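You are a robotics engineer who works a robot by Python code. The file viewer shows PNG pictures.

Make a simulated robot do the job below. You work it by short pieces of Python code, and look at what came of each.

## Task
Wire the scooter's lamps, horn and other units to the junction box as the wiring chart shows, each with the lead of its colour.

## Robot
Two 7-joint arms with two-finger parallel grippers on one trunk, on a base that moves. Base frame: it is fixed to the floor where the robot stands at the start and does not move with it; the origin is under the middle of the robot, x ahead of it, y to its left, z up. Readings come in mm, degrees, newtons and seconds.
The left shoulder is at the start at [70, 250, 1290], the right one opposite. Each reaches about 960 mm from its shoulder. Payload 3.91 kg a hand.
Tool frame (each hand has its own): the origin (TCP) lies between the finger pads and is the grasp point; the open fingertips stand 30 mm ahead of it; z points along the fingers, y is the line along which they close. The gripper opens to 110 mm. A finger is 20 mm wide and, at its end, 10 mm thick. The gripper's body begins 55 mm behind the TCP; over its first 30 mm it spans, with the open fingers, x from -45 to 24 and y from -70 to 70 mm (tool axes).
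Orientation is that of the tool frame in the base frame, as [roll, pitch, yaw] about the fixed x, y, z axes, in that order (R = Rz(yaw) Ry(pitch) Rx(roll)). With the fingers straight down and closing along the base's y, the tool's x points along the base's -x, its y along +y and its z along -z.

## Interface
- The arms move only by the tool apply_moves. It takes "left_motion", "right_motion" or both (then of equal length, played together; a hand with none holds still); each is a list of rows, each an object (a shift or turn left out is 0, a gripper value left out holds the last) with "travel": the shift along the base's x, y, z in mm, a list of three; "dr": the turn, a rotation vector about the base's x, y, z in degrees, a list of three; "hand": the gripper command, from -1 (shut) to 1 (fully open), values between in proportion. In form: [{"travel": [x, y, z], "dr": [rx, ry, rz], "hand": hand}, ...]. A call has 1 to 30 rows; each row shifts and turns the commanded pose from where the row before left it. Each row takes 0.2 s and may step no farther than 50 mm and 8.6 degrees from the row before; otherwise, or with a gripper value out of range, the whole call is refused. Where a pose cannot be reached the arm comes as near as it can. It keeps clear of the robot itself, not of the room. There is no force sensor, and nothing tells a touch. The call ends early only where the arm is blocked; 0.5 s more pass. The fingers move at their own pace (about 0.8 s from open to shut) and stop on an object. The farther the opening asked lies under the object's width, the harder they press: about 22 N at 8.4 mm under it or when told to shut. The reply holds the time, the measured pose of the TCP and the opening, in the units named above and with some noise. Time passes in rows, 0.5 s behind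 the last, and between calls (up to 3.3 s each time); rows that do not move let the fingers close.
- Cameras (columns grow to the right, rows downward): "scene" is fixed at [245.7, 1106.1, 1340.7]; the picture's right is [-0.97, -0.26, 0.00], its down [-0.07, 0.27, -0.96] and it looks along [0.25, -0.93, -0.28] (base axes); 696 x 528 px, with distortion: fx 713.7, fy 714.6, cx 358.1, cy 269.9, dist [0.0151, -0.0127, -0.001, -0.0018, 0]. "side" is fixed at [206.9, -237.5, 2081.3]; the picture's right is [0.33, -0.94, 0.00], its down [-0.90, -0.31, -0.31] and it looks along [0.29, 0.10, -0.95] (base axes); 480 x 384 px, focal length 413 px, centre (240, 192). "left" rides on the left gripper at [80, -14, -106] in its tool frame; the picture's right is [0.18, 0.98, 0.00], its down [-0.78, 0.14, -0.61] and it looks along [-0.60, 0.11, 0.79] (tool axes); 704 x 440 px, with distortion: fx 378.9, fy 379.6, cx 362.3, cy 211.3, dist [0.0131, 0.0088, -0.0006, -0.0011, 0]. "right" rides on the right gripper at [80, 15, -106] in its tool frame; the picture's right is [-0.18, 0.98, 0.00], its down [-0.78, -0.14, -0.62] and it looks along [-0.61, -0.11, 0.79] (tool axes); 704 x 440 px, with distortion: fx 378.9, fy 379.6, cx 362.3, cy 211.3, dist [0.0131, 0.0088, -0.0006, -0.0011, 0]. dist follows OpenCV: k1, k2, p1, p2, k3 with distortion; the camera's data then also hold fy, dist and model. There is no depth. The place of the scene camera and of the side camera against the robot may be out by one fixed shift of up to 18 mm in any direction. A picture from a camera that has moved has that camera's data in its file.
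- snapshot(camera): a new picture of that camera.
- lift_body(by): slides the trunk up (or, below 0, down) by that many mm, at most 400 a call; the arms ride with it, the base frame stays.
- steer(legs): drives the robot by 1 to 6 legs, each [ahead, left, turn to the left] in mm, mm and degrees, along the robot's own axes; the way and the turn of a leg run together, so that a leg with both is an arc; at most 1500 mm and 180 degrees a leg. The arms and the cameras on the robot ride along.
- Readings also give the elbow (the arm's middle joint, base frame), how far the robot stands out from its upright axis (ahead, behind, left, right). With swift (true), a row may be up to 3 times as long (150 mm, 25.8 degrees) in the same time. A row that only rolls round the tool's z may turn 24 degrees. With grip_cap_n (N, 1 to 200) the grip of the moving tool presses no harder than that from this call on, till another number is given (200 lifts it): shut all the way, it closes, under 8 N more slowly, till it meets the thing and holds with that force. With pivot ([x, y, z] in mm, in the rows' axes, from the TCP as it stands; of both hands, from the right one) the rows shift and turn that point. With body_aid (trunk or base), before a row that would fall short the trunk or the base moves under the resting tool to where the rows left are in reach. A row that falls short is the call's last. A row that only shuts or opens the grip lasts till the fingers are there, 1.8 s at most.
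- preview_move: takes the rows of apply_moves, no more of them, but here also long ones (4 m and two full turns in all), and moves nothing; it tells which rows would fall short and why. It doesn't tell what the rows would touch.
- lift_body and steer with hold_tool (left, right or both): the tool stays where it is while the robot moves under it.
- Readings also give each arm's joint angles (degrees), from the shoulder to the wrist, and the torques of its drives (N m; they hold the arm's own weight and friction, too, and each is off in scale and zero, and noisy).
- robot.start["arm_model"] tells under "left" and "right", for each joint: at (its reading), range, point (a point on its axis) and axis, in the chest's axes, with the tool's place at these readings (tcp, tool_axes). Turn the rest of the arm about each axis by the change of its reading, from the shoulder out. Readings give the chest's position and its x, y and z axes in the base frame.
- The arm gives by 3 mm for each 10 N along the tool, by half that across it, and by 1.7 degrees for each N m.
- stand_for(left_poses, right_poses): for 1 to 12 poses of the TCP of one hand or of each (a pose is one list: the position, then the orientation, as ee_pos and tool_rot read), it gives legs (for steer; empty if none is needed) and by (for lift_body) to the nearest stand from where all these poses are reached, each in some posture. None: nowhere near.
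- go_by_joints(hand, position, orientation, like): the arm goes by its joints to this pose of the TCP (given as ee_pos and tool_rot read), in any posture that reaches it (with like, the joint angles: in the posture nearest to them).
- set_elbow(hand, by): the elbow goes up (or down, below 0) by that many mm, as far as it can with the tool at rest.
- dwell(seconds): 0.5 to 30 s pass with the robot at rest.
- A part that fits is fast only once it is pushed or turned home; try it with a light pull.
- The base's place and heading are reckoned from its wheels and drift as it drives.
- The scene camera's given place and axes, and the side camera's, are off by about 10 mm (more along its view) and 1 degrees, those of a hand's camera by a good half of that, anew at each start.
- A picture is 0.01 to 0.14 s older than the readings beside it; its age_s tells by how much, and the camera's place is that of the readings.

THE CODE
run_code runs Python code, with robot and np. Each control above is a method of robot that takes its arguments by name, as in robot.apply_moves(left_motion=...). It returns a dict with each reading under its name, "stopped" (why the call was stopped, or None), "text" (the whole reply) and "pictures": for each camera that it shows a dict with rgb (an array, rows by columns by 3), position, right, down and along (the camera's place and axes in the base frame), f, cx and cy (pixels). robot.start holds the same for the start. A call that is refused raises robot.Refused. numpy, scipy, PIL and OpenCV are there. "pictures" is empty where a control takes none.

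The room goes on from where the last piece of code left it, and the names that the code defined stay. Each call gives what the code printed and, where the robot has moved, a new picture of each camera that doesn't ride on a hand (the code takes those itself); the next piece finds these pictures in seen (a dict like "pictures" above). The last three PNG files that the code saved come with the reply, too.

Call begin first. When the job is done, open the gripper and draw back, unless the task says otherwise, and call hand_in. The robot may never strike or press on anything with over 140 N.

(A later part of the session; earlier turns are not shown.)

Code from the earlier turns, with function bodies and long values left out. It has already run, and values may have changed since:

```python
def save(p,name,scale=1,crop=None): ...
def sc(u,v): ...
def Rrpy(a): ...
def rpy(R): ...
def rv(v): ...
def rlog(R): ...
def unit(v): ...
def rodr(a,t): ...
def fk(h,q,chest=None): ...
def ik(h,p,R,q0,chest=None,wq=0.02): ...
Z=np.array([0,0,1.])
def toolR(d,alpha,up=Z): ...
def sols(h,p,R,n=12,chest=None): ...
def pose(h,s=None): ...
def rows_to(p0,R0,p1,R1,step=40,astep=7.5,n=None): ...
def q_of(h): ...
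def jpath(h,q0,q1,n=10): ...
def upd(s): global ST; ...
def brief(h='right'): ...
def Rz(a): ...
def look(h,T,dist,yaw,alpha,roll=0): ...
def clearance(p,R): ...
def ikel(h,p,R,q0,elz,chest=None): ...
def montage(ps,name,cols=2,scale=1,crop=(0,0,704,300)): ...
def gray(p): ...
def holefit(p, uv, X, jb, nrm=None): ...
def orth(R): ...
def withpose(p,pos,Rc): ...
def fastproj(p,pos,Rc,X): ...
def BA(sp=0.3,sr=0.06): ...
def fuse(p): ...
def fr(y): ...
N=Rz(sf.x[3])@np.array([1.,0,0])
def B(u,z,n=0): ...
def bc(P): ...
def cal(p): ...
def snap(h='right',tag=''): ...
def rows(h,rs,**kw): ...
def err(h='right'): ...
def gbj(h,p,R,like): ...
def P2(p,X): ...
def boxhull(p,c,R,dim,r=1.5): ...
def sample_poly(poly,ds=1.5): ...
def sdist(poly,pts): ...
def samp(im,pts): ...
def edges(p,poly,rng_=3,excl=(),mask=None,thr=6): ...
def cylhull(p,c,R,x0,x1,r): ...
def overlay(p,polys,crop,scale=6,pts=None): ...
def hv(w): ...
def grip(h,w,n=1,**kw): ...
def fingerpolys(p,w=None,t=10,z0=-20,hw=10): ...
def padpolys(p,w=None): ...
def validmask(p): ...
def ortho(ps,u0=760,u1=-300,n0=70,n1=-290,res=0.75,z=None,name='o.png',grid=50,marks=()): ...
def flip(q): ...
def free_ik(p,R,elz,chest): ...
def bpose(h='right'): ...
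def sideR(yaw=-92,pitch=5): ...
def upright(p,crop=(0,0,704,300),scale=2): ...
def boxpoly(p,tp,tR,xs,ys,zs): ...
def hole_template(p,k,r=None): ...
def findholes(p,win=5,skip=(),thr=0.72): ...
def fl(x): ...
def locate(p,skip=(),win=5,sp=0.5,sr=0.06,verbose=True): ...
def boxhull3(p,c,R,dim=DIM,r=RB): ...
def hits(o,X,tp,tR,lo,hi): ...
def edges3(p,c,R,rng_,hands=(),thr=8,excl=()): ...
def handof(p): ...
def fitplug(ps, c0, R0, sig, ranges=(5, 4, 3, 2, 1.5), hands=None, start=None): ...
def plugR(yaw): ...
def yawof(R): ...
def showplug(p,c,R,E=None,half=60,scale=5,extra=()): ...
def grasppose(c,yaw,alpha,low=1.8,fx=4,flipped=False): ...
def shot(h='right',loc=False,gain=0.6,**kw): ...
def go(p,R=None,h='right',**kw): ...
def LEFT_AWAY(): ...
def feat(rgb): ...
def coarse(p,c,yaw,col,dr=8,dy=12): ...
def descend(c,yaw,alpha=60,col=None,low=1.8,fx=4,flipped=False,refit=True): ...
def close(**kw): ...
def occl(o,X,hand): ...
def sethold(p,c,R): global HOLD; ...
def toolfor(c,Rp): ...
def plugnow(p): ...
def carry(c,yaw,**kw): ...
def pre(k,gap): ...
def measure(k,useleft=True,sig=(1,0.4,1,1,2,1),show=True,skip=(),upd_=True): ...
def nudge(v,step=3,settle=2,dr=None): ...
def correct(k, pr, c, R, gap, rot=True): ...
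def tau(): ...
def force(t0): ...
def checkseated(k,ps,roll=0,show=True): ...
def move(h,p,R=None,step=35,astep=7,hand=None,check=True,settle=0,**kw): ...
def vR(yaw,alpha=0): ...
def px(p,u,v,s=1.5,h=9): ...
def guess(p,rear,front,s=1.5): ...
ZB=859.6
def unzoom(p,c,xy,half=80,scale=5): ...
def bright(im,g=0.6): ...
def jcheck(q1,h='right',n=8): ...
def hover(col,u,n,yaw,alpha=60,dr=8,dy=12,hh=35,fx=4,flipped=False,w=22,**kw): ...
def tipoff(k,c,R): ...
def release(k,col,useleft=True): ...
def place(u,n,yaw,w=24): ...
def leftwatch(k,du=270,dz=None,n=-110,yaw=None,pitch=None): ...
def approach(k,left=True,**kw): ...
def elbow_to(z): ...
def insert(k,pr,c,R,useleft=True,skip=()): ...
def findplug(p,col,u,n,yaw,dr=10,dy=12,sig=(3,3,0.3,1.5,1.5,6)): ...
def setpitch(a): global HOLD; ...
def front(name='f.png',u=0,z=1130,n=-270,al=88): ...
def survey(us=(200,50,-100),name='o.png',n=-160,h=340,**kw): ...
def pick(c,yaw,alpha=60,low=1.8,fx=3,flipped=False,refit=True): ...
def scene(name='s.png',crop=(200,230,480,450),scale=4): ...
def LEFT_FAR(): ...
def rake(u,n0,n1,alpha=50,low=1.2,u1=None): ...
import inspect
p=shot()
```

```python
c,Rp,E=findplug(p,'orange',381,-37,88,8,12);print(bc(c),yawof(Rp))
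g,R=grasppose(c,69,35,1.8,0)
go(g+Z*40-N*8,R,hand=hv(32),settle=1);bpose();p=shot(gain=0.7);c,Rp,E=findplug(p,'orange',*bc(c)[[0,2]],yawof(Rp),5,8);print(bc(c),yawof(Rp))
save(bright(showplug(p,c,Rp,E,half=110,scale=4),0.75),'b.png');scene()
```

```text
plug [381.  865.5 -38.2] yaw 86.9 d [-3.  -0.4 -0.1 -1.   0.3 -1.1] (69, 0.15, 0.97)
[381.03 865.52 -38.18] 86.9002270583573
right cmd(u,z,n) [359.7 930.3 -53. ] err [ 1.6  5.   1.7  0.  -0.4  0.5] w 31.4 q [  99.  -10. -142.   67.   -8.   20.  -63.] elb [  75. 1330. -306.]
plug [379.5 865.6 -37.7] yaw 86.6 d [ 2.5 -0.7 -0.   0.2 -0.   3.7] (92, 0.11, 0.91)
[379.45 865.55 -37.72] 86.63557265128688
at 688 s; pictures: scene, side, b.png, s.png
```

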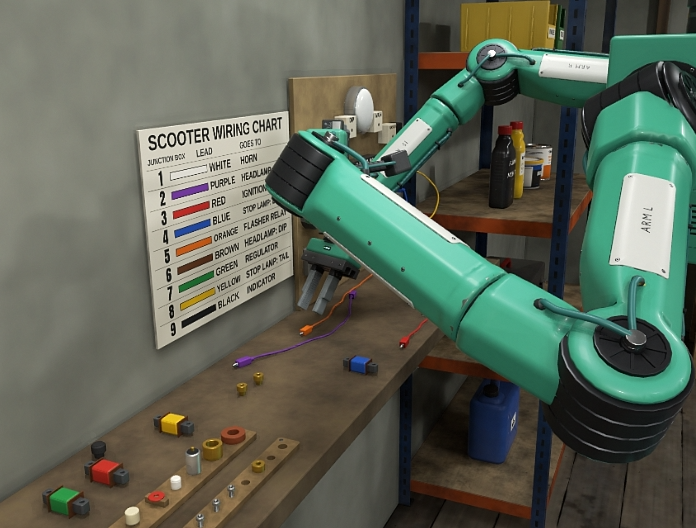

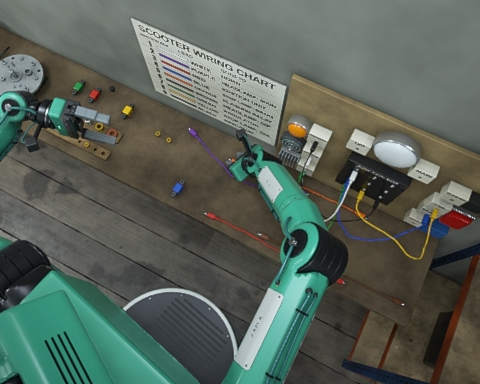

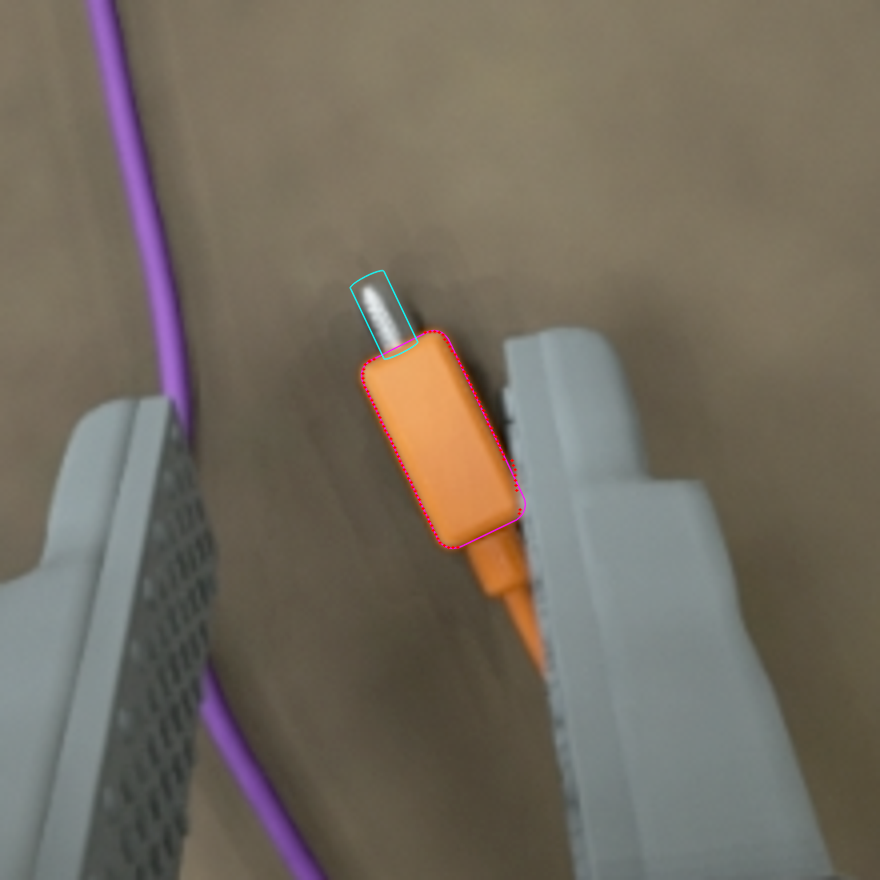

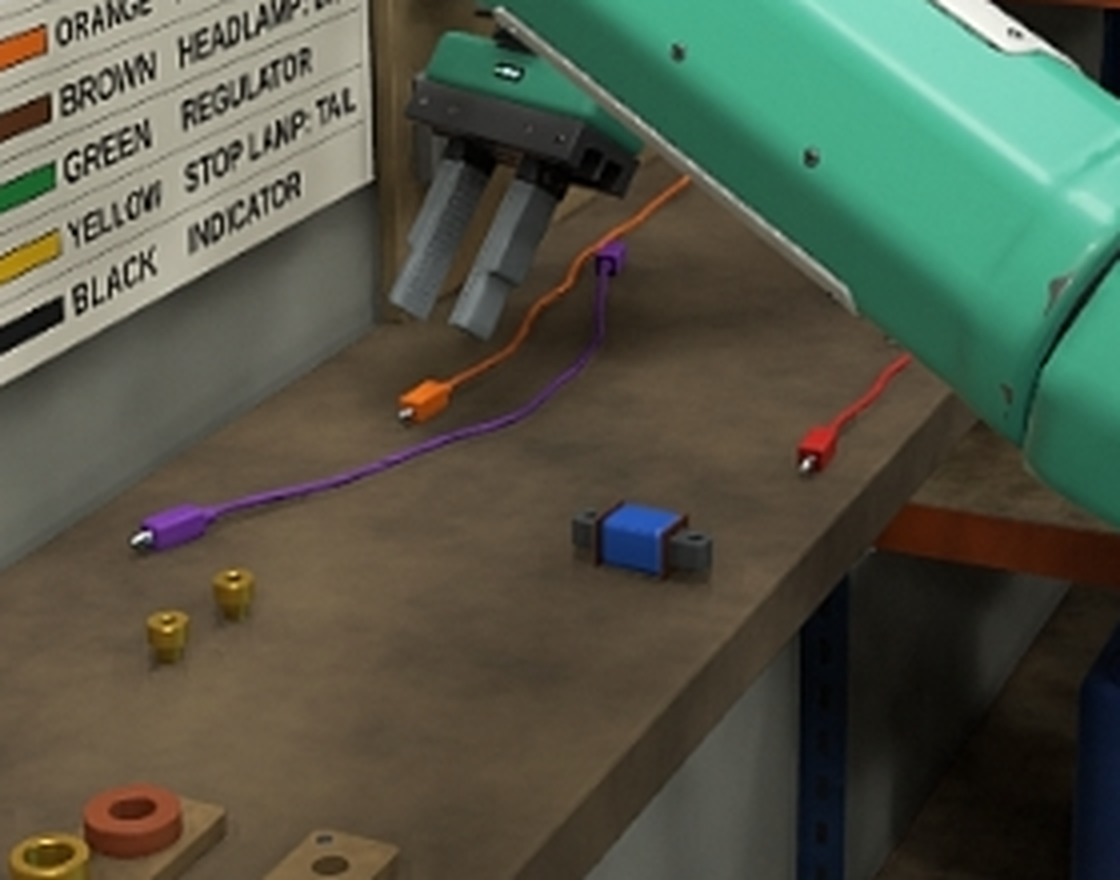

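```python
c,yaw=pick(c,69,alpha=35,low=1.8,fx=0,refit=False)
b=bc(c);carry(B(b[0]+10,ZB+45,b[2]-15),69,step=12,settle=0)
carry(B(450,ZB+45,-110),52,step=15,settle=1);bpose()
place(450,-112,52)
move('right',B(367,1002,-171),vR(15,50),hand=1,settle=1);p=shot();ortho([p],u0=600,u1=100,n0=40,n1=-200,res=0.45)
```

```text
at grasp: off [ 1.   0.1 -0.1]
width 11.3
in hand [ 0.6 -0.3  0.1  0.2 -0.   1.3] (67, 0.17, 0.81)
hold [-0.74  0.45 31.16] pitch 35.1
right cmd(u,z,n) [ 431.9  929.5 -122.8] err [ 2.2  6.5  0.5 -0.3 -0.2  0.5] w 11.3 q [  78.   -1. -106.   81. -118.   40.   30.] elb [  21. 1201. -317.]
at 700 s; pictures: scene, side, b.png, a.png, o.png
```

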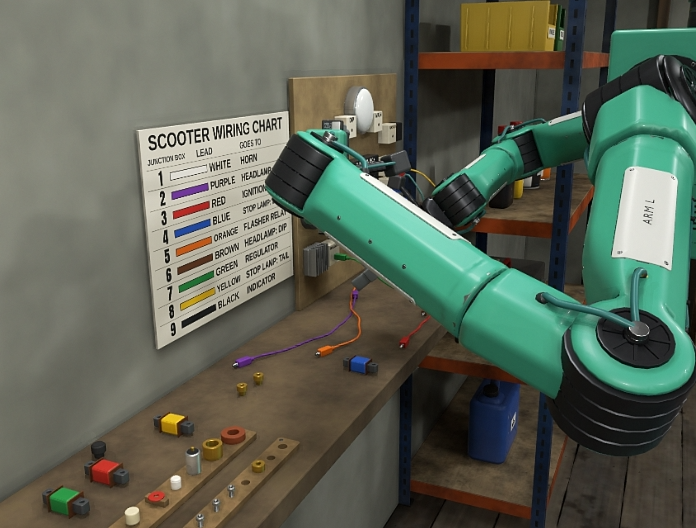

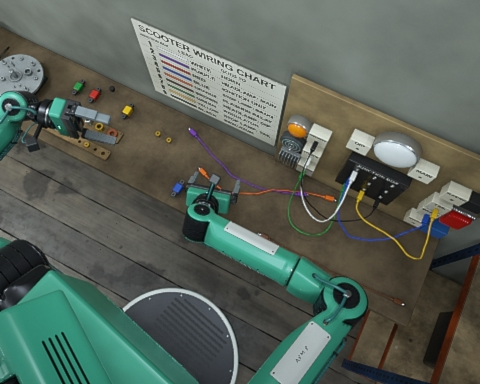

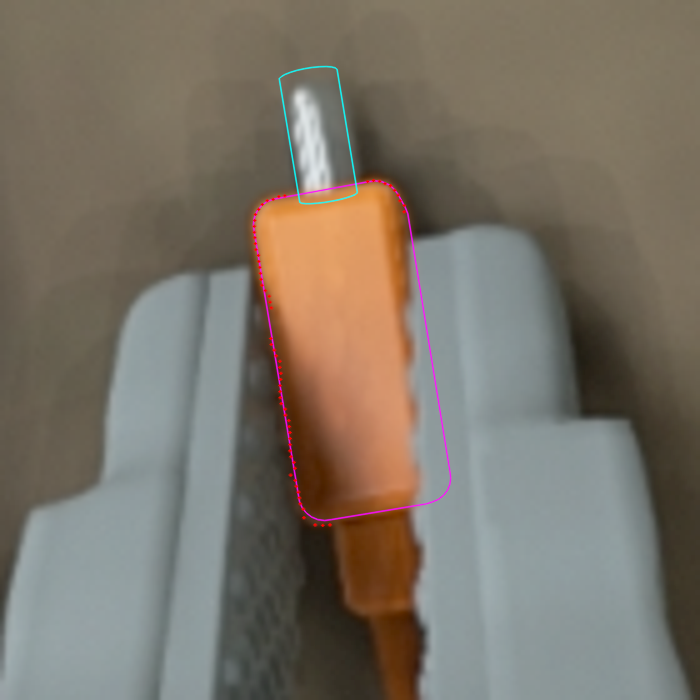

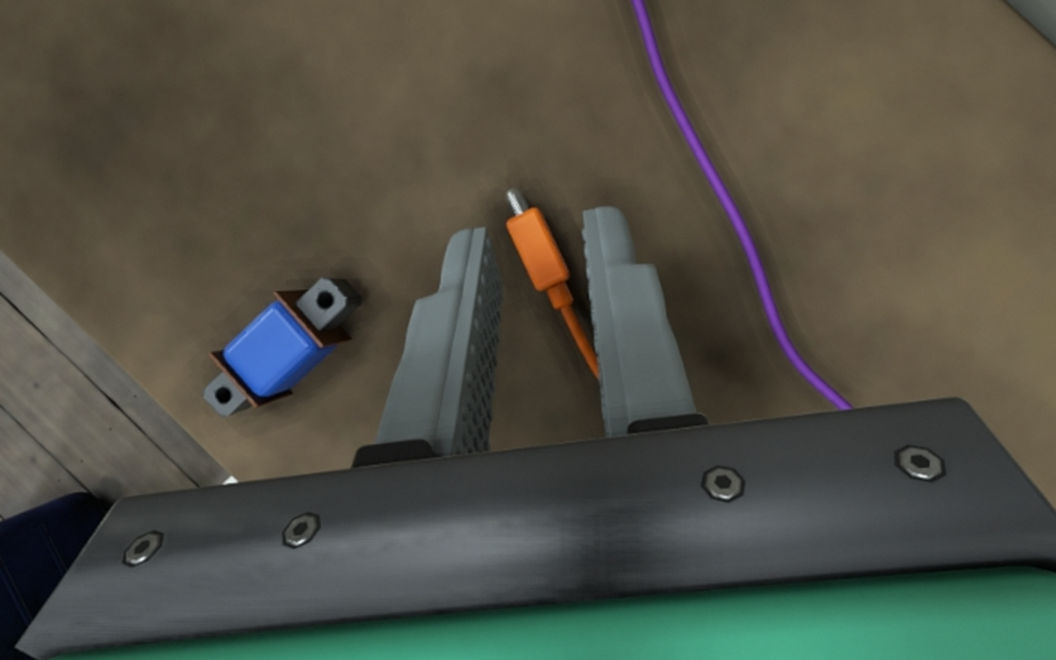

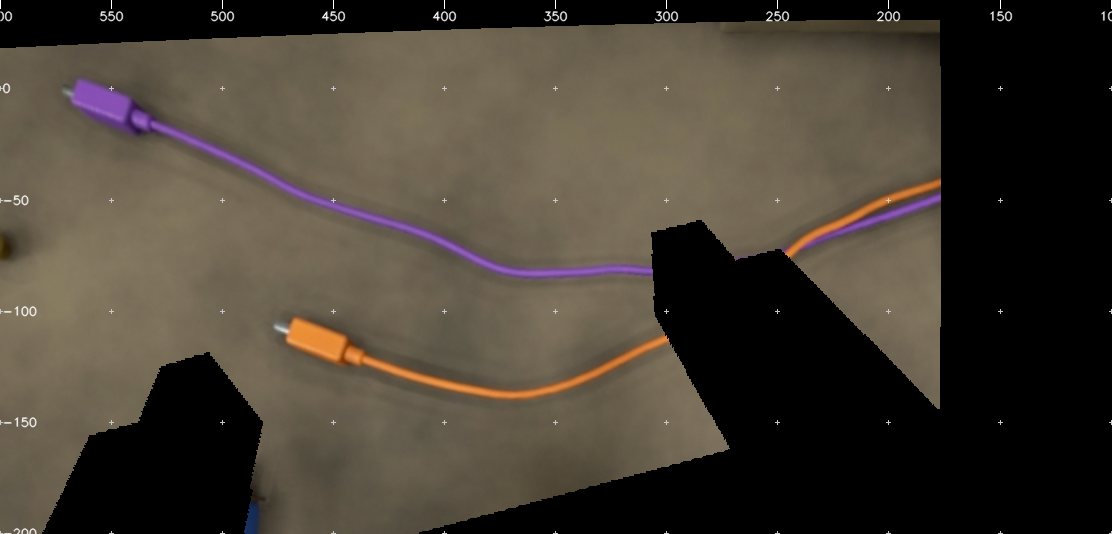

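```python
c,yaw=hover('orange',456,-113,67,alpha=60,fx=3)
print(bc(c),yaw)
```

```text
right cmd(u,z,n) [ 415.7  918.2 -129.8] err [ 1.2  4.4  0.8  0.  -0.6  0.2] w 22.0 q [  77.    7. -115.   82. -148.    3.   48.] elb [ -30. 1190. -329.]
plug [ 454.5  865.6 -113.8] yaw 68.8 d [ 0.1  0.   0.  -0.6  0.3  1.8] (98, 0.12, 0.99)
[ 454.55  865.61 -113.78] 68.84400862417242
at 702 s; pictures: scene, side, b.png
```

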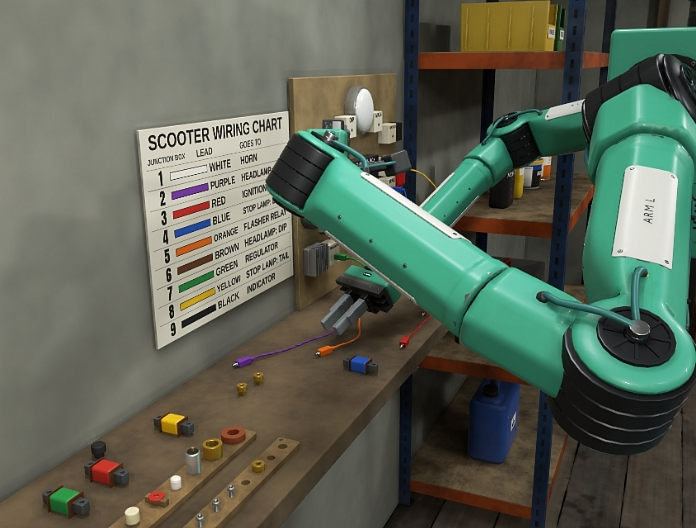

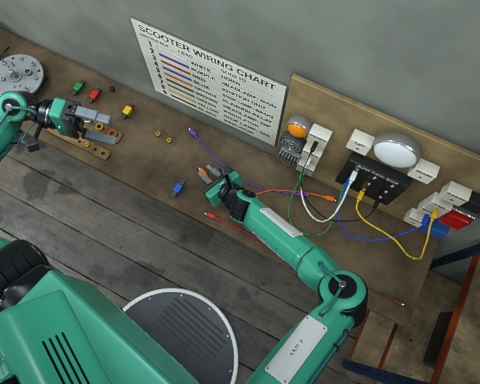

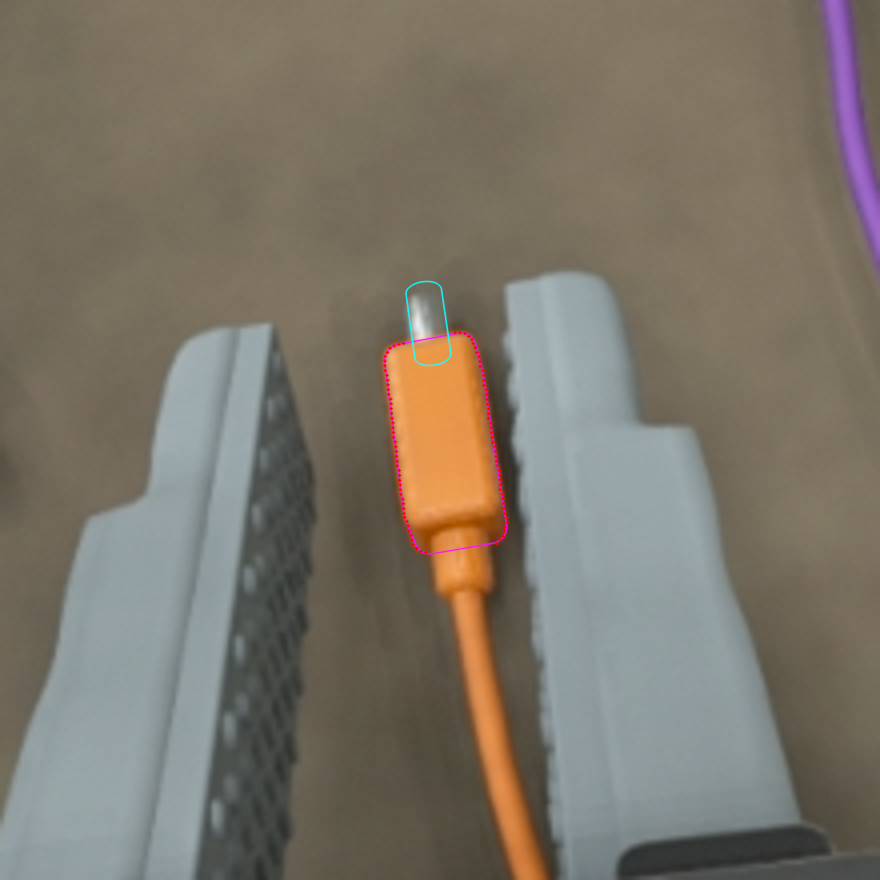

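```python
c,yaw=pick(c,yaw)
b=bc(c);carry(B(b[0]+5,ZB+60,b[2]-10),yaw,step=15,settle=0)
carry(B(490,1000,-170),65,step=15,settle=0)
carry(B(480,1120,-190),60,step=15,settle=1);bpose()
s=snap('side');save(s,'a.png',4,(170,130,450,310));scene()
```

```text
refit [ 0.9 -0.3  0.1 -1.   0.2 -0. ] (112, 0.11, 0.99)
at grasp: off [-0.3  0.7 -0.1]
width 11.1
in hand [-0.4 -0.5  0.2  0.6 -0.1  0.5] (62, 0.26, 0.81)
hold [-5.24  0.39 29.82] pitch 60.0
right cmd(u,z,n) [ 455.1 1138.6 -203.3] err [ 1.9  4.7 -1.1 -0.1 -0.6  0.3] w 11.1 q [  88.   10.  -96.  109. -138.   35.   52.] elb [ -52. 1270. -325.]
at 711 s; pictures: scene, side, b.png, a.png, s.png
```

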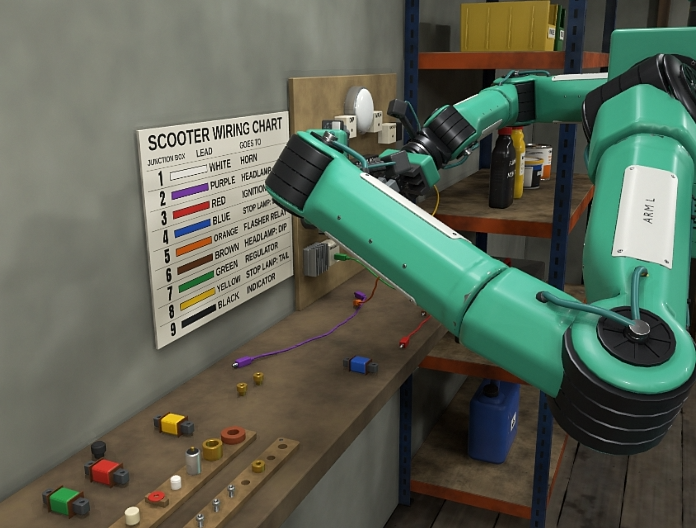

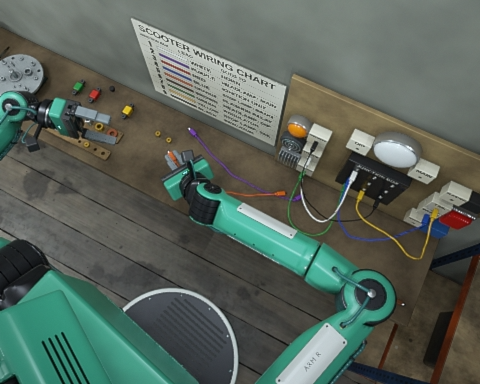

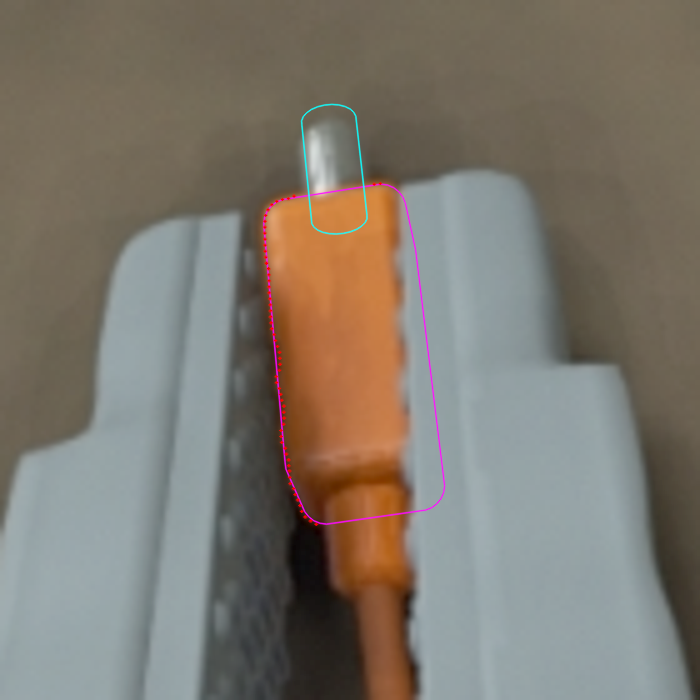

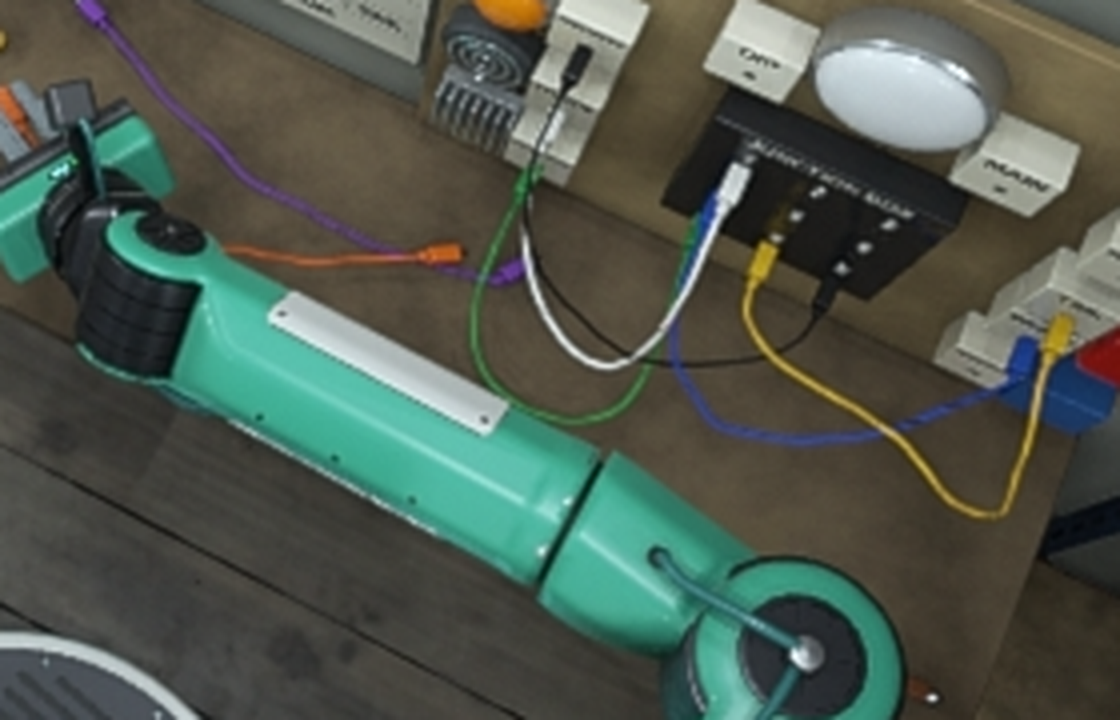

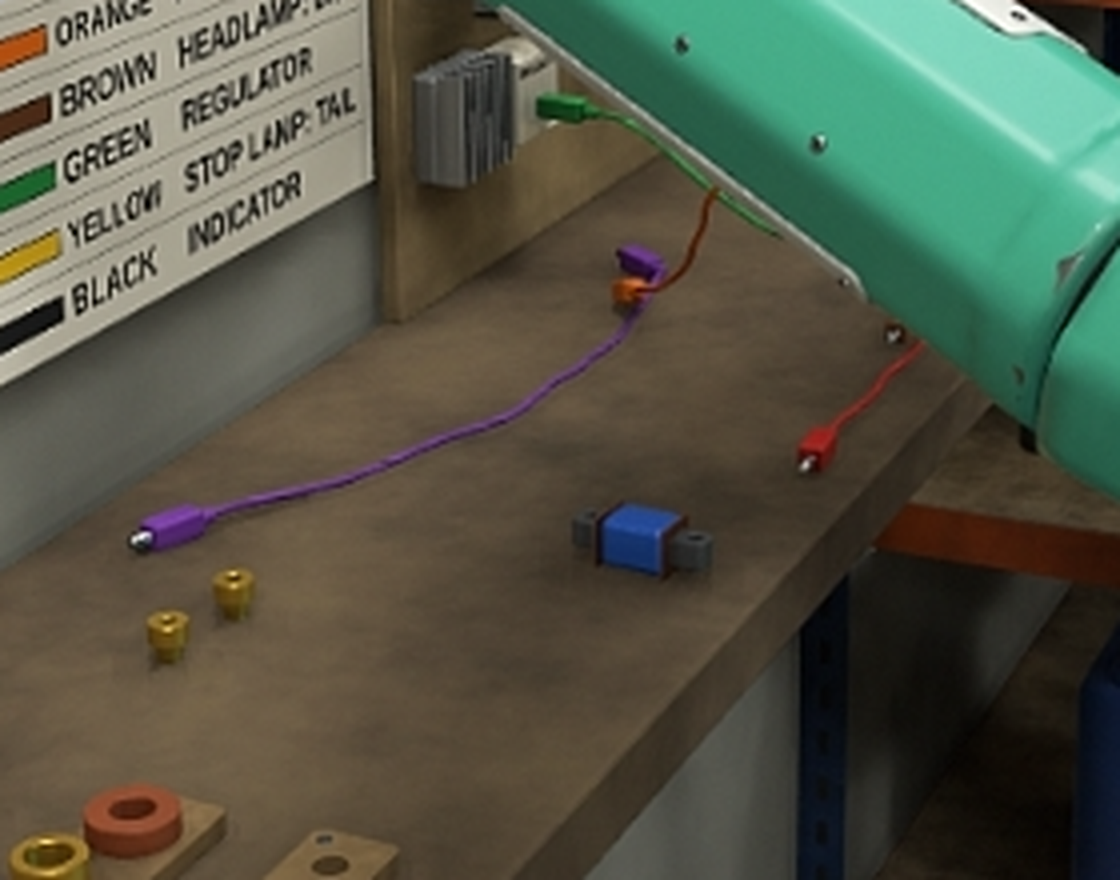

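```python
carry(B(430,1190,-190),35,step=15,astep=4,settle=0)
carry(B(350,1205,-190),5,step=15,astep=4,settle=1);bpose()
s=snap('side');save(s,'a.png',4,(170,130,450,310));scene()
```

```text
right cmd(u,z,n) [ 343.5 1223.6 -214.4] err [ 3.5  3.1  1.6 -0.4 -0.   0.4] w 11.1 q [  94.    7.  -87.  122. -145.   97.   92.] elb [ -35. 1314. -323.]
at 715 s; pictures: scene, side, a.png, s.png
```

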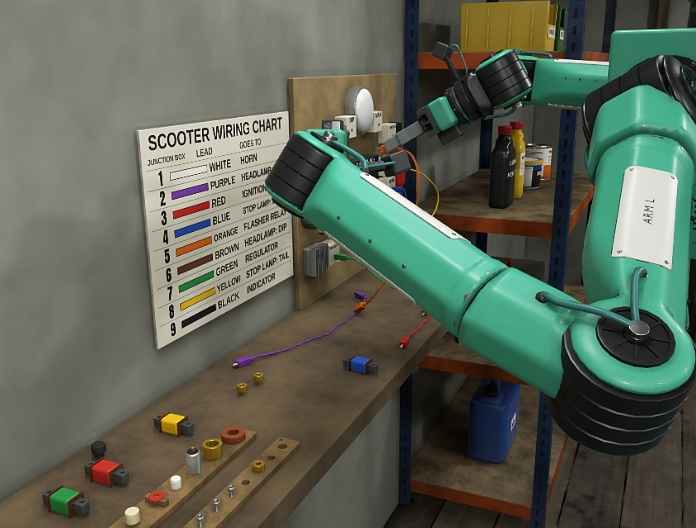

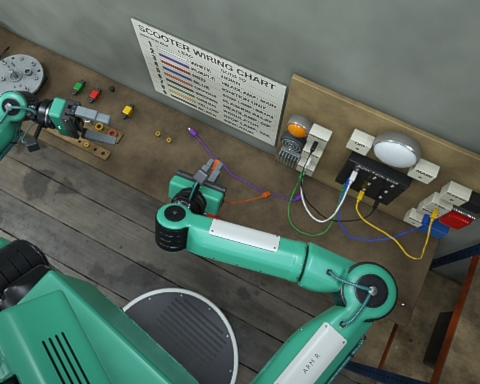

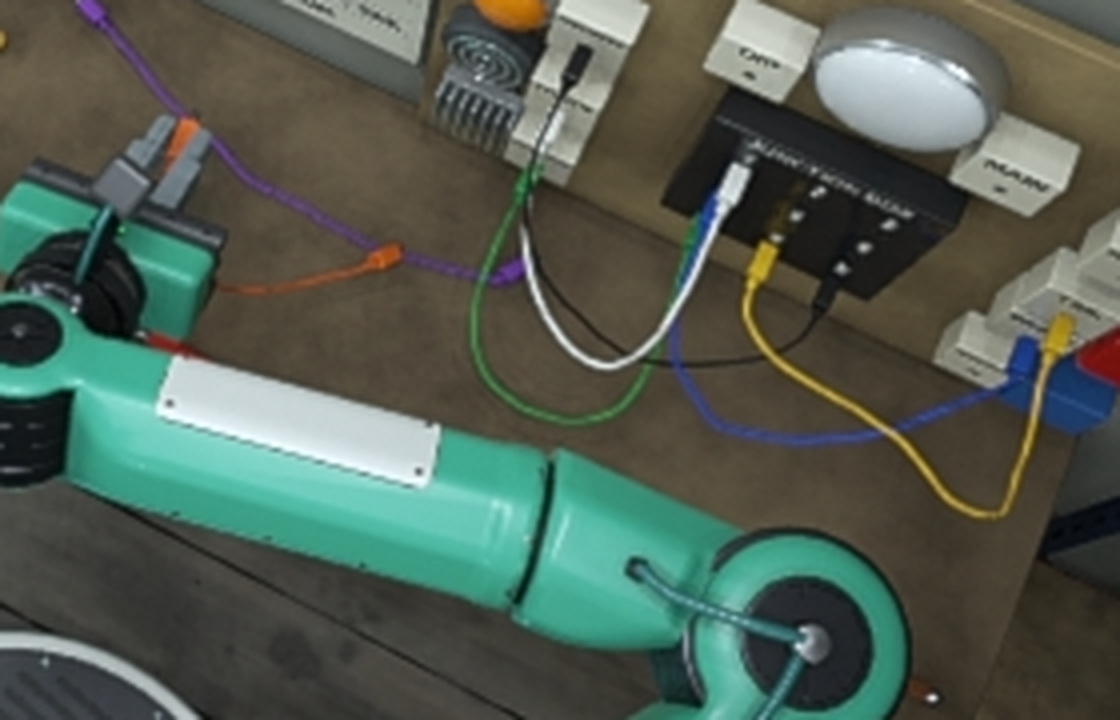

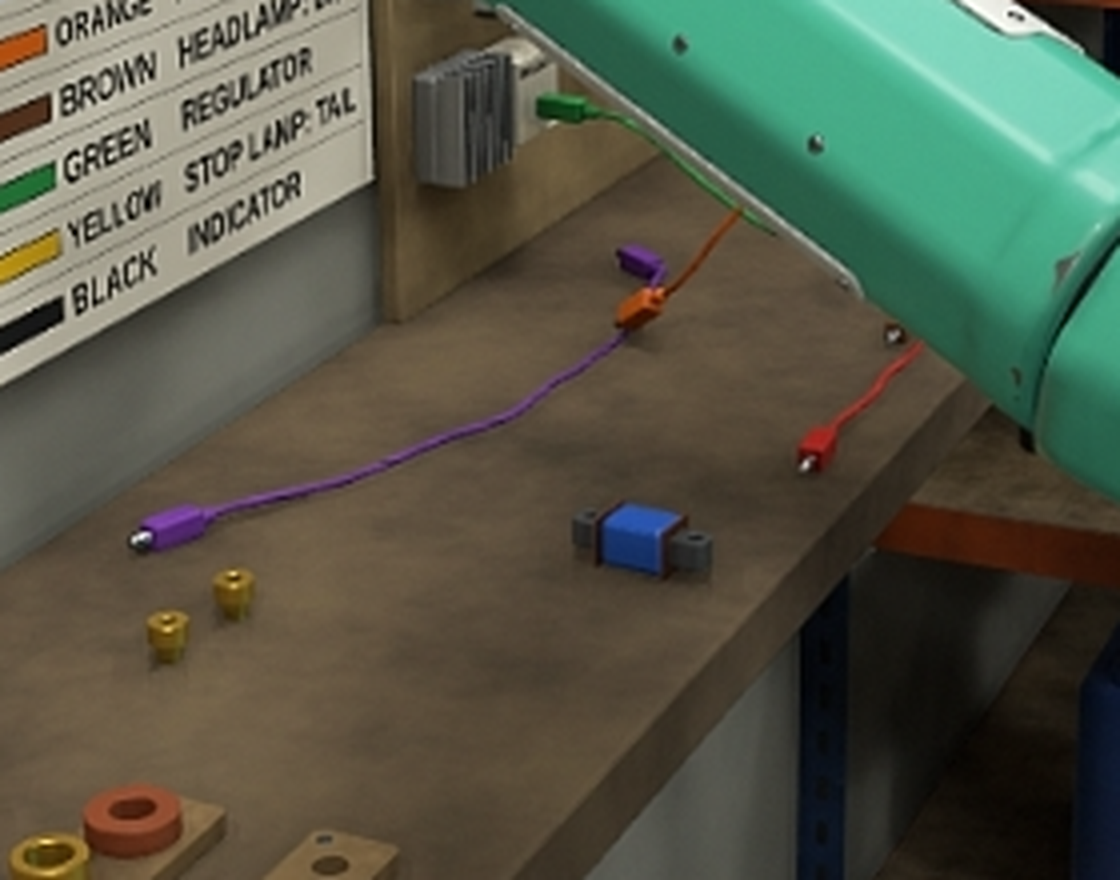

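```python
carry(B(390,1200,-250),20,step=15,astep=4,settle=1);bpose()
carry(B(300,1130,-225),10,step=15,astep=4,settle=1);elbow_to(1100)
s=snap('side');save(s,'a.png',4,(170,130,450,310));scene()
```

```text
right cmd(u,z,n) [ 377.6 1218.6 -273.2] err [ 1.5  4.1  1.9 -0.5 -0.1  0.3] w 11.1 q [  93.    6.  -87.  129. -145.   91.   89.] elb [ -26. 1310. -316.]
right cmd(u,z,n) [ 291.5 1148.6 -249.1] err [ 1.7  2.9  0.  -0.5 -0.1  0.2] w 11.1 q [  70.   17.  -82.  132. -164.   98.   78.] elb [ -93. 1161. -365.]
at 720 s; pictures: scene, side, a.png, s.png
```

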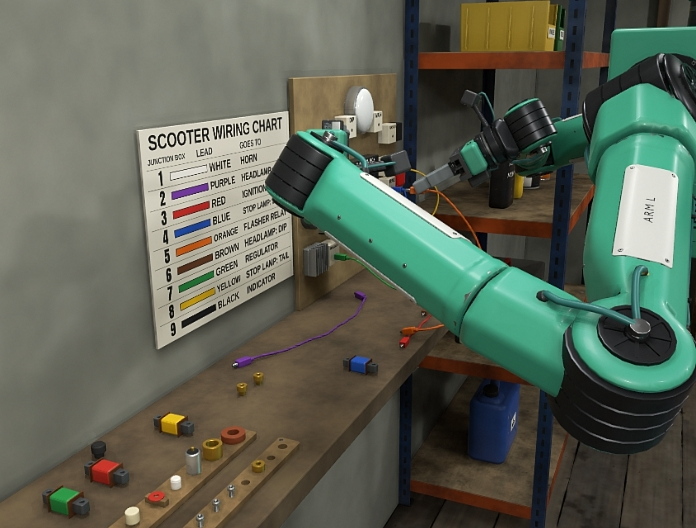

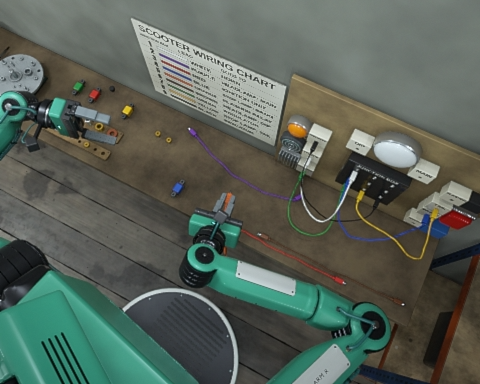

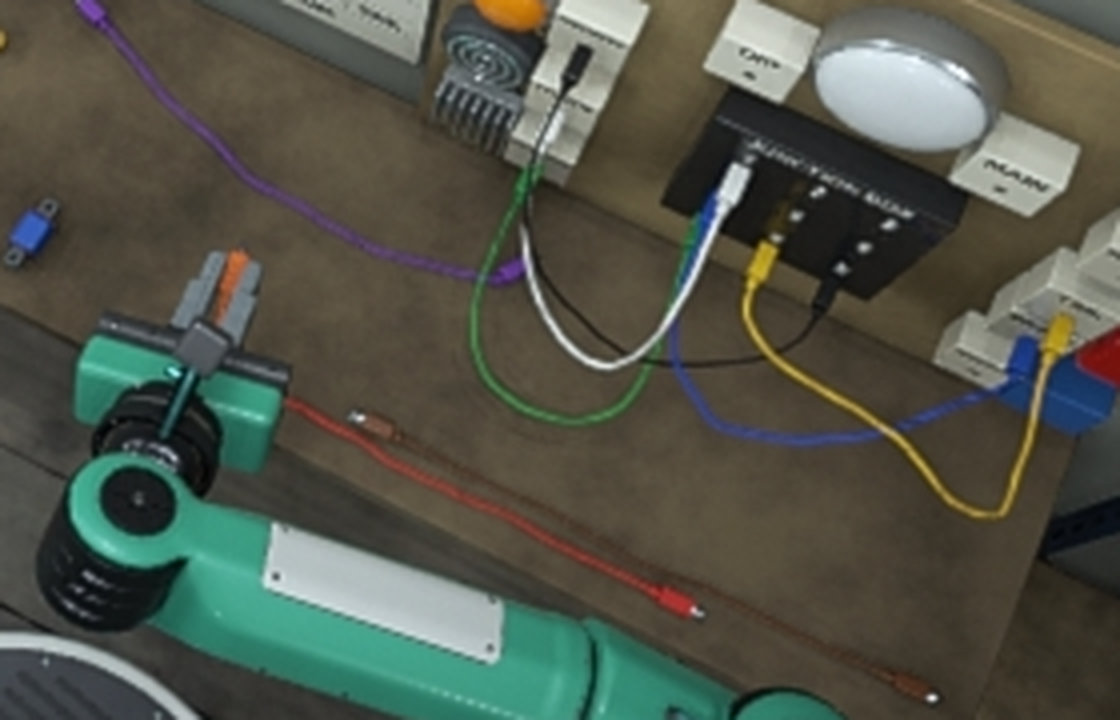

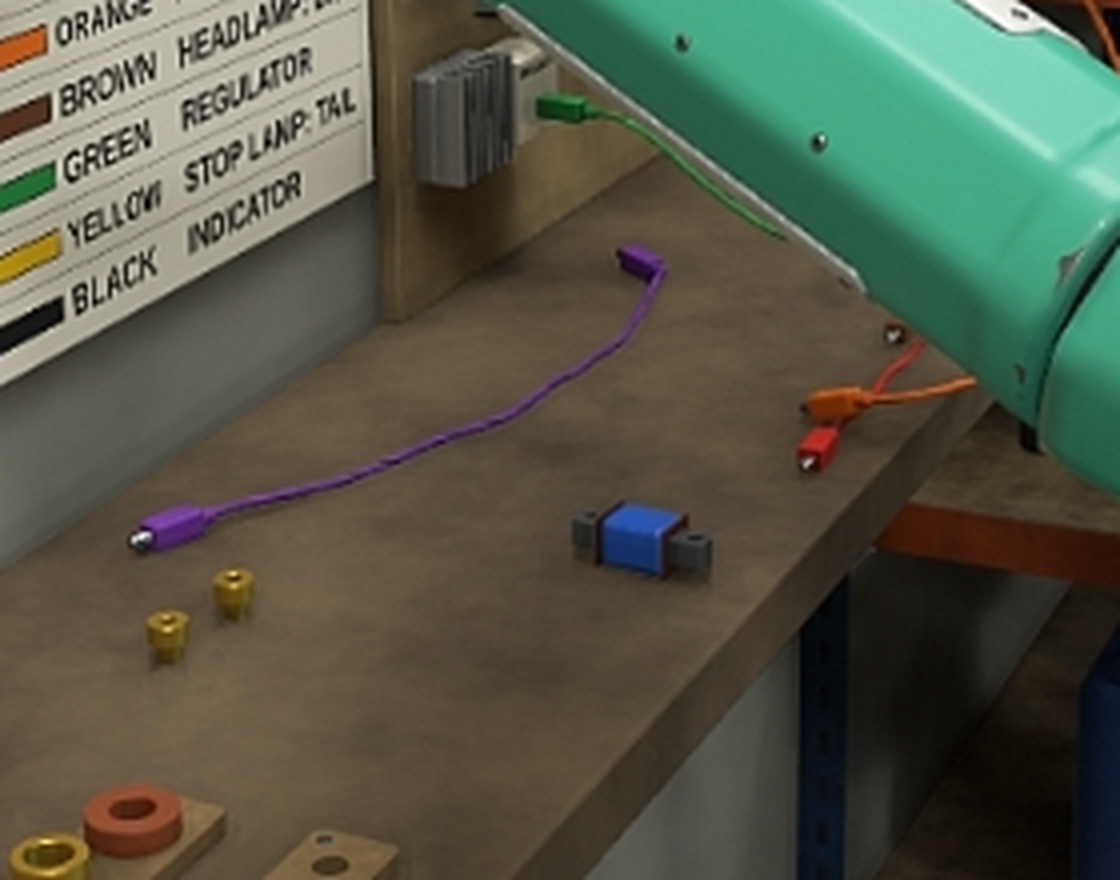

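```python
carry(B(300,1150,-130),10,step=15,astep=4,settle=0)
carry(B(300,1070,-130),5,step=15,astep=4,settle=1)
s=snap('scene');save(s,'b.png',4,(200,210,480,430))
carry(B(220,1070,-185),0,step=15,astep=4,settle=0)
carry(B(100,1090,-195),0,step=15,astep=4,settle=1);elbow_to(1100)
s=snap('side');save(s,'a.png',4,(170,130,450,310));scene()
```

```text
ELBOW NEAR POST [-246.78 1306.7  -471.37]
right cmd(u,z,n) [  95.5 1108.6 -219.4] err [-0.8  3.1  2.2 -0.5  0.   0.2] w 11.1 q [  93.   46. -110.  136. -164.   74.   96.] elb [-250. 1300. -473.]
at 730 s; pictures: scene, side, b.png, a.png, s.png
```

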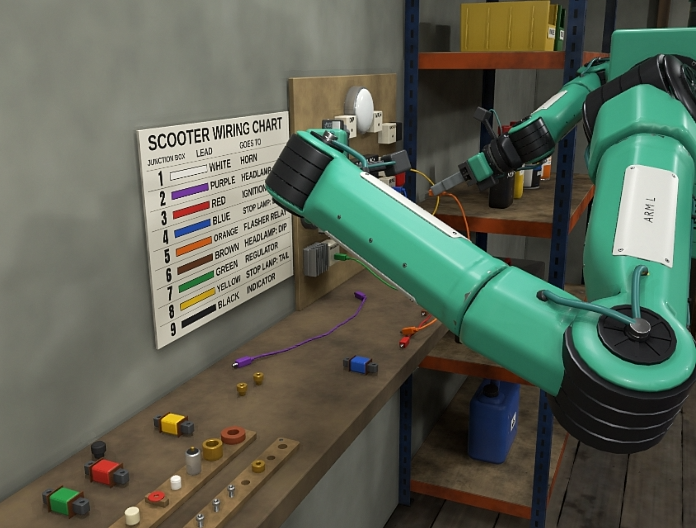

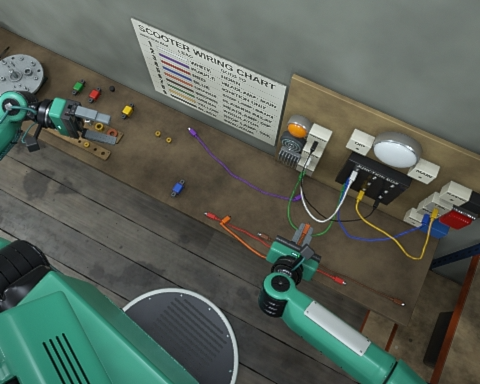

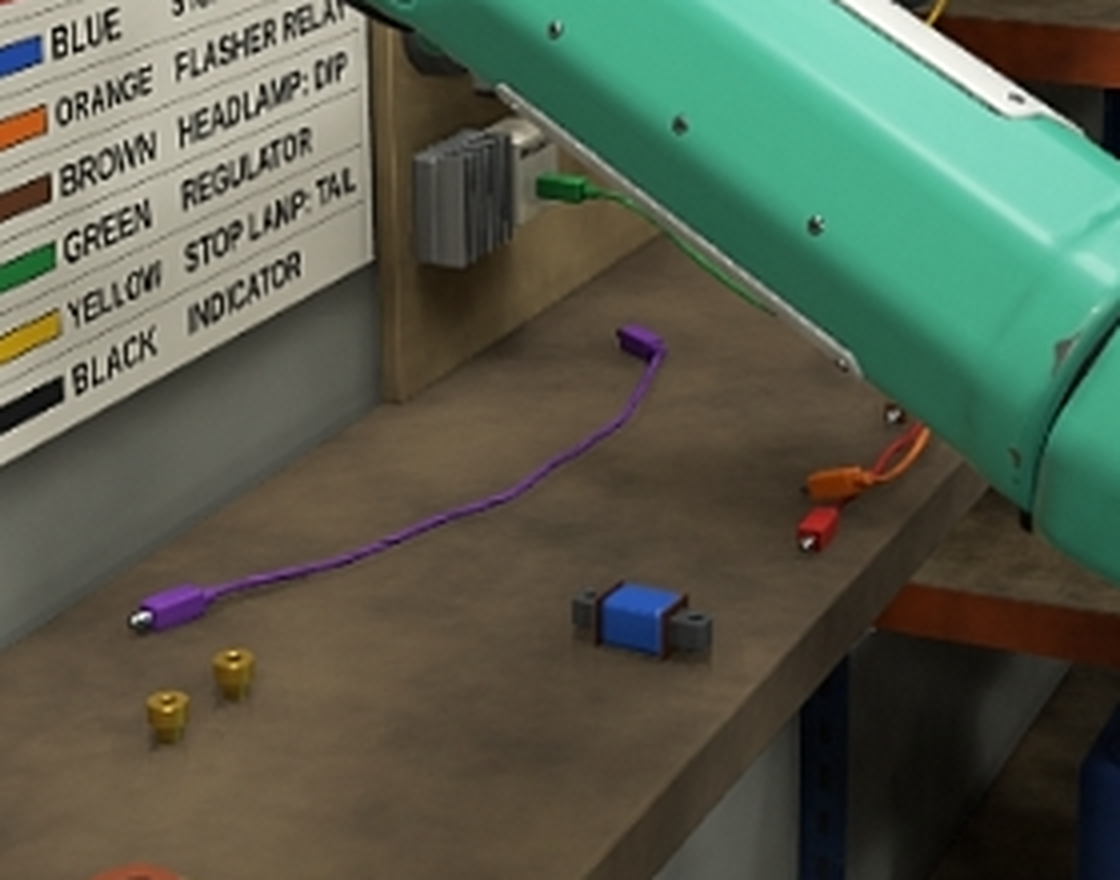

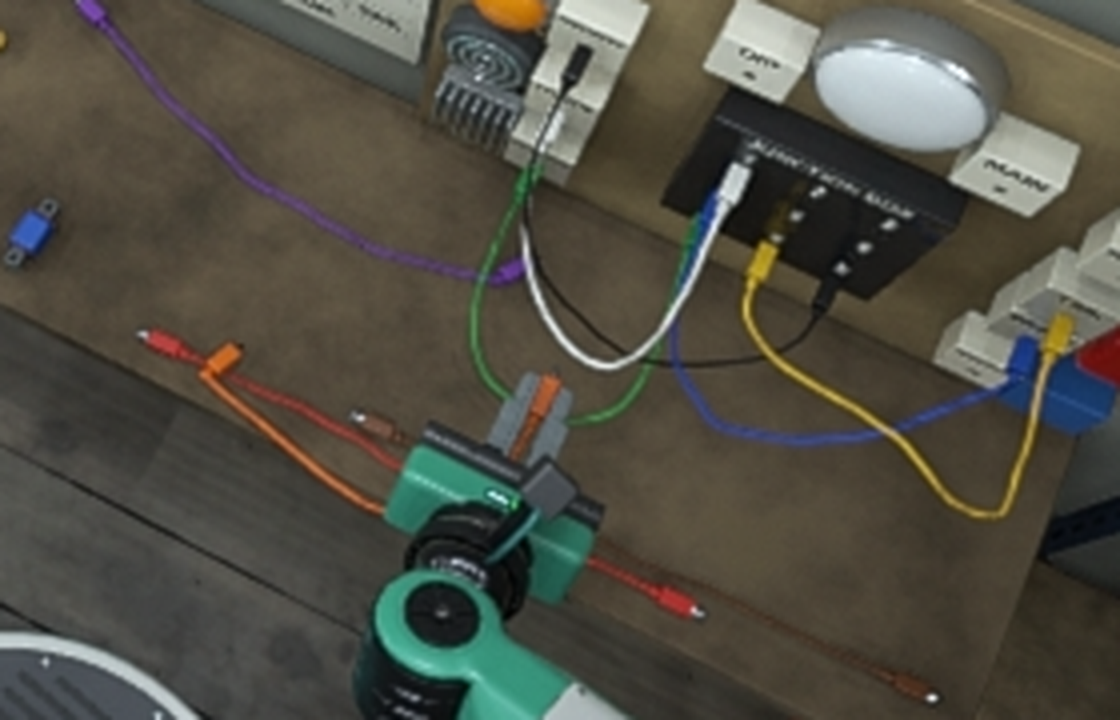

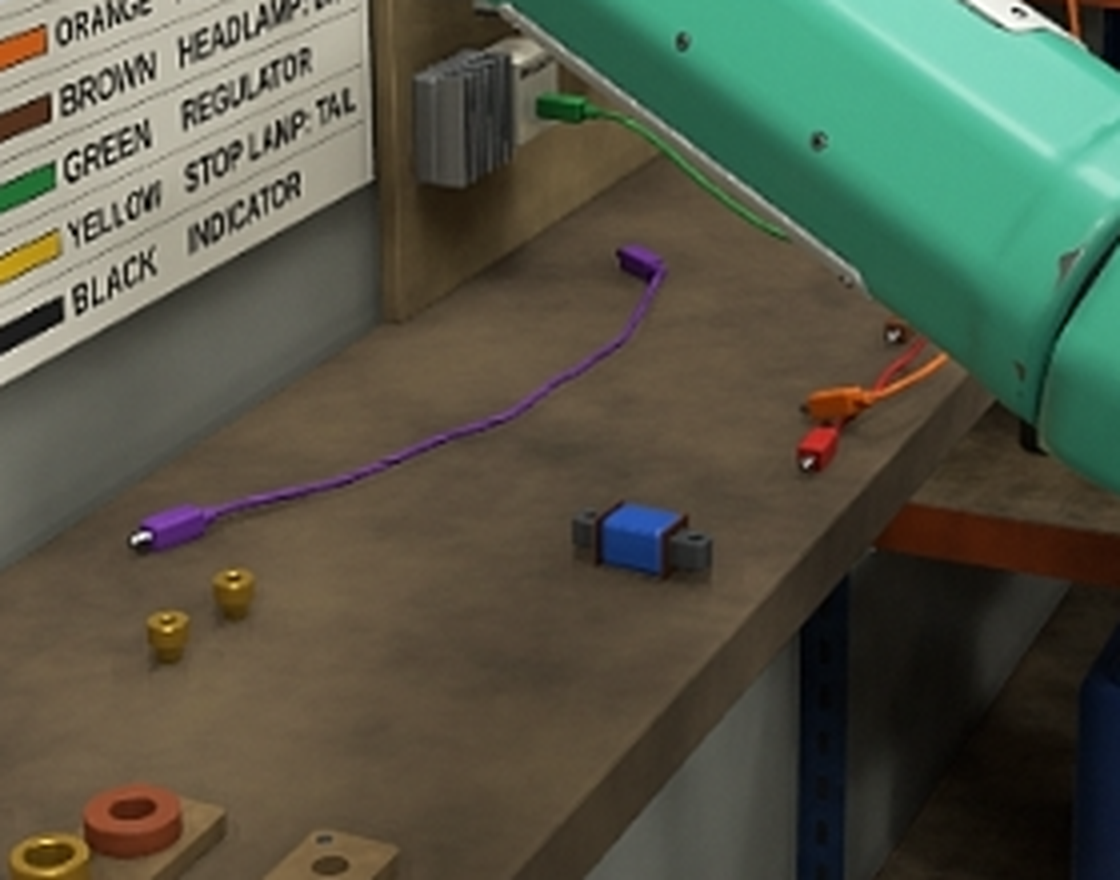

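```python
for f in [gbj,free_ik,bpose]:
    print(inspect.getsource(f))
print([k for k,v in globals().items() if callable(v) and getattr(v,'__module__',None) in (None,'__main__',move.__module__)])
print([(j['range']) for j in robot.start['arm_model']['right']['joints']] if 'joints' in robot.start['arm_model']['right'] else robot.start['arm_model']['right'].keys())
carry(B(220,1090,-180),20,step=20,astep=4,settle=0);bpose()
carry(B(340,1090,-150),55,step=20,astep=4,settle=1);bpose()
```

```text
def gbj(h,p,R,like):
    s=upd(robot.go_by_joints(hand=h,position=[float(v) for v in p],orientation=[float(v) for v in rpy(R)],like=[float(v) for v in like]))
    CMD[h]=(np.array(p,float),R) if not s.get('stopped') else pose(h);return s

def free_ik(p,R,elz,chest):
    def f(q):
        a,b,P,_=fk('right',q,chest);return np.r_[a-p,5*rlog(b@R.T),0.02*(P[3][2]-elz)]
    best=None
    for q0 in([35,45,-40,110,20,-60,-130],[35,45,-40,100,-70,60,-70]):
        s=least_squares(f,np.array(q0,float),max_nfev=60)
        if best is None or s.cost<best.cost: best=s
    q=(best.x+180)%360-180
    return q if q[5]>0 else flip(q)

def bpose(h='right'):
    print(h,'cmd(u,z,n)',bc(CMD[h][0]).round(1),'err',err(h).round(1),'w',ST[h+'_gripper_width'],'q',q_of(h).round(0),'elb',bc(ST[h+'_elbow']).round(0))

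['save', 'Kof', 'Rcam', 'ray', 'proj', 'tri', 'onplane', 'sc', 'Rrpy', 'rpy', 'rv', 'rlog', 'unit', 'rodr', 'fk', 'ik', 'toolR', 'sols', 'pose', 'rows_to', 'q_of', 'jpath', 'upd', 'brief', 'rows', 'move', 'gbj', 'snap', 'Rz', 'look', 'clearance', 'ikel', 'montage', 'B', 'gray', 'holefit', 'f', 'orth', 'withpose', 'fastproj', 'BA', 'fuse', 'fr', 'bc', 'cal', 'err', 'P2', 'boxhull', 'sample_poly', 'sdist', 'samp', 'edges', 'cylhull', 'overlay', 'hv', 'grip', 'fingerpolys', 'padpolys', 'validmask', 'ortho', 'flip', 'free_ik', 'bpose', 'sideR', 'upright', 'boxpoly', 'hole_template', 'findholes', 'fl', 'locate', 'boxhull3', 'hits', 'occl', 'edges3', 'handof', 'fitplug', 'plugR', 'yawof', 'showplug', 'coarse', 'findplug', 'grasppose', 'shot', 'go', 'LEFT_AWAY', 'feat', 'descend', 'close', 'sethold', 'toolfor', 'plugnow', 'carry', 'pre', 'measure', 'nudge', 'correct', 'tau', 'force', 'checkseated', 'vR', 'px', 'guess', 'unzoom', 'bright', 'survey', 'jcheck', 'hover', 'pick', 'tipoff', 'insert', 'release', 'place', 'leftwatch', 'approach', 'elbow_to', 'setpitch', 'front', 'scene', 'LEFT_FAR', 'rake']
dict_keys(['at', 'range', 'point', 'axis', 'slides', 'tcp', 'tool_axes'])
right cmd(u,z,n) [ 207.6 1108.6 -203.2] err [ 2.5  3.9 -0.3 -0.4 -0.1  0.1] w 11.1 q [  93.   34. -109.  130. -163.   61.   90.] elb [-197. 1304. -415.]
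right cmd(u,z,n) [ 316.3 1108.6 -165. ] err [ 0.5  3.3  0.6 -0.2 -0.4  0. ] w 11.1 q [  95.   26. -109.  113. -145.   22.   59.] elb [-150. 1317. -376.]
at 734 s; pictures: scene, side
```

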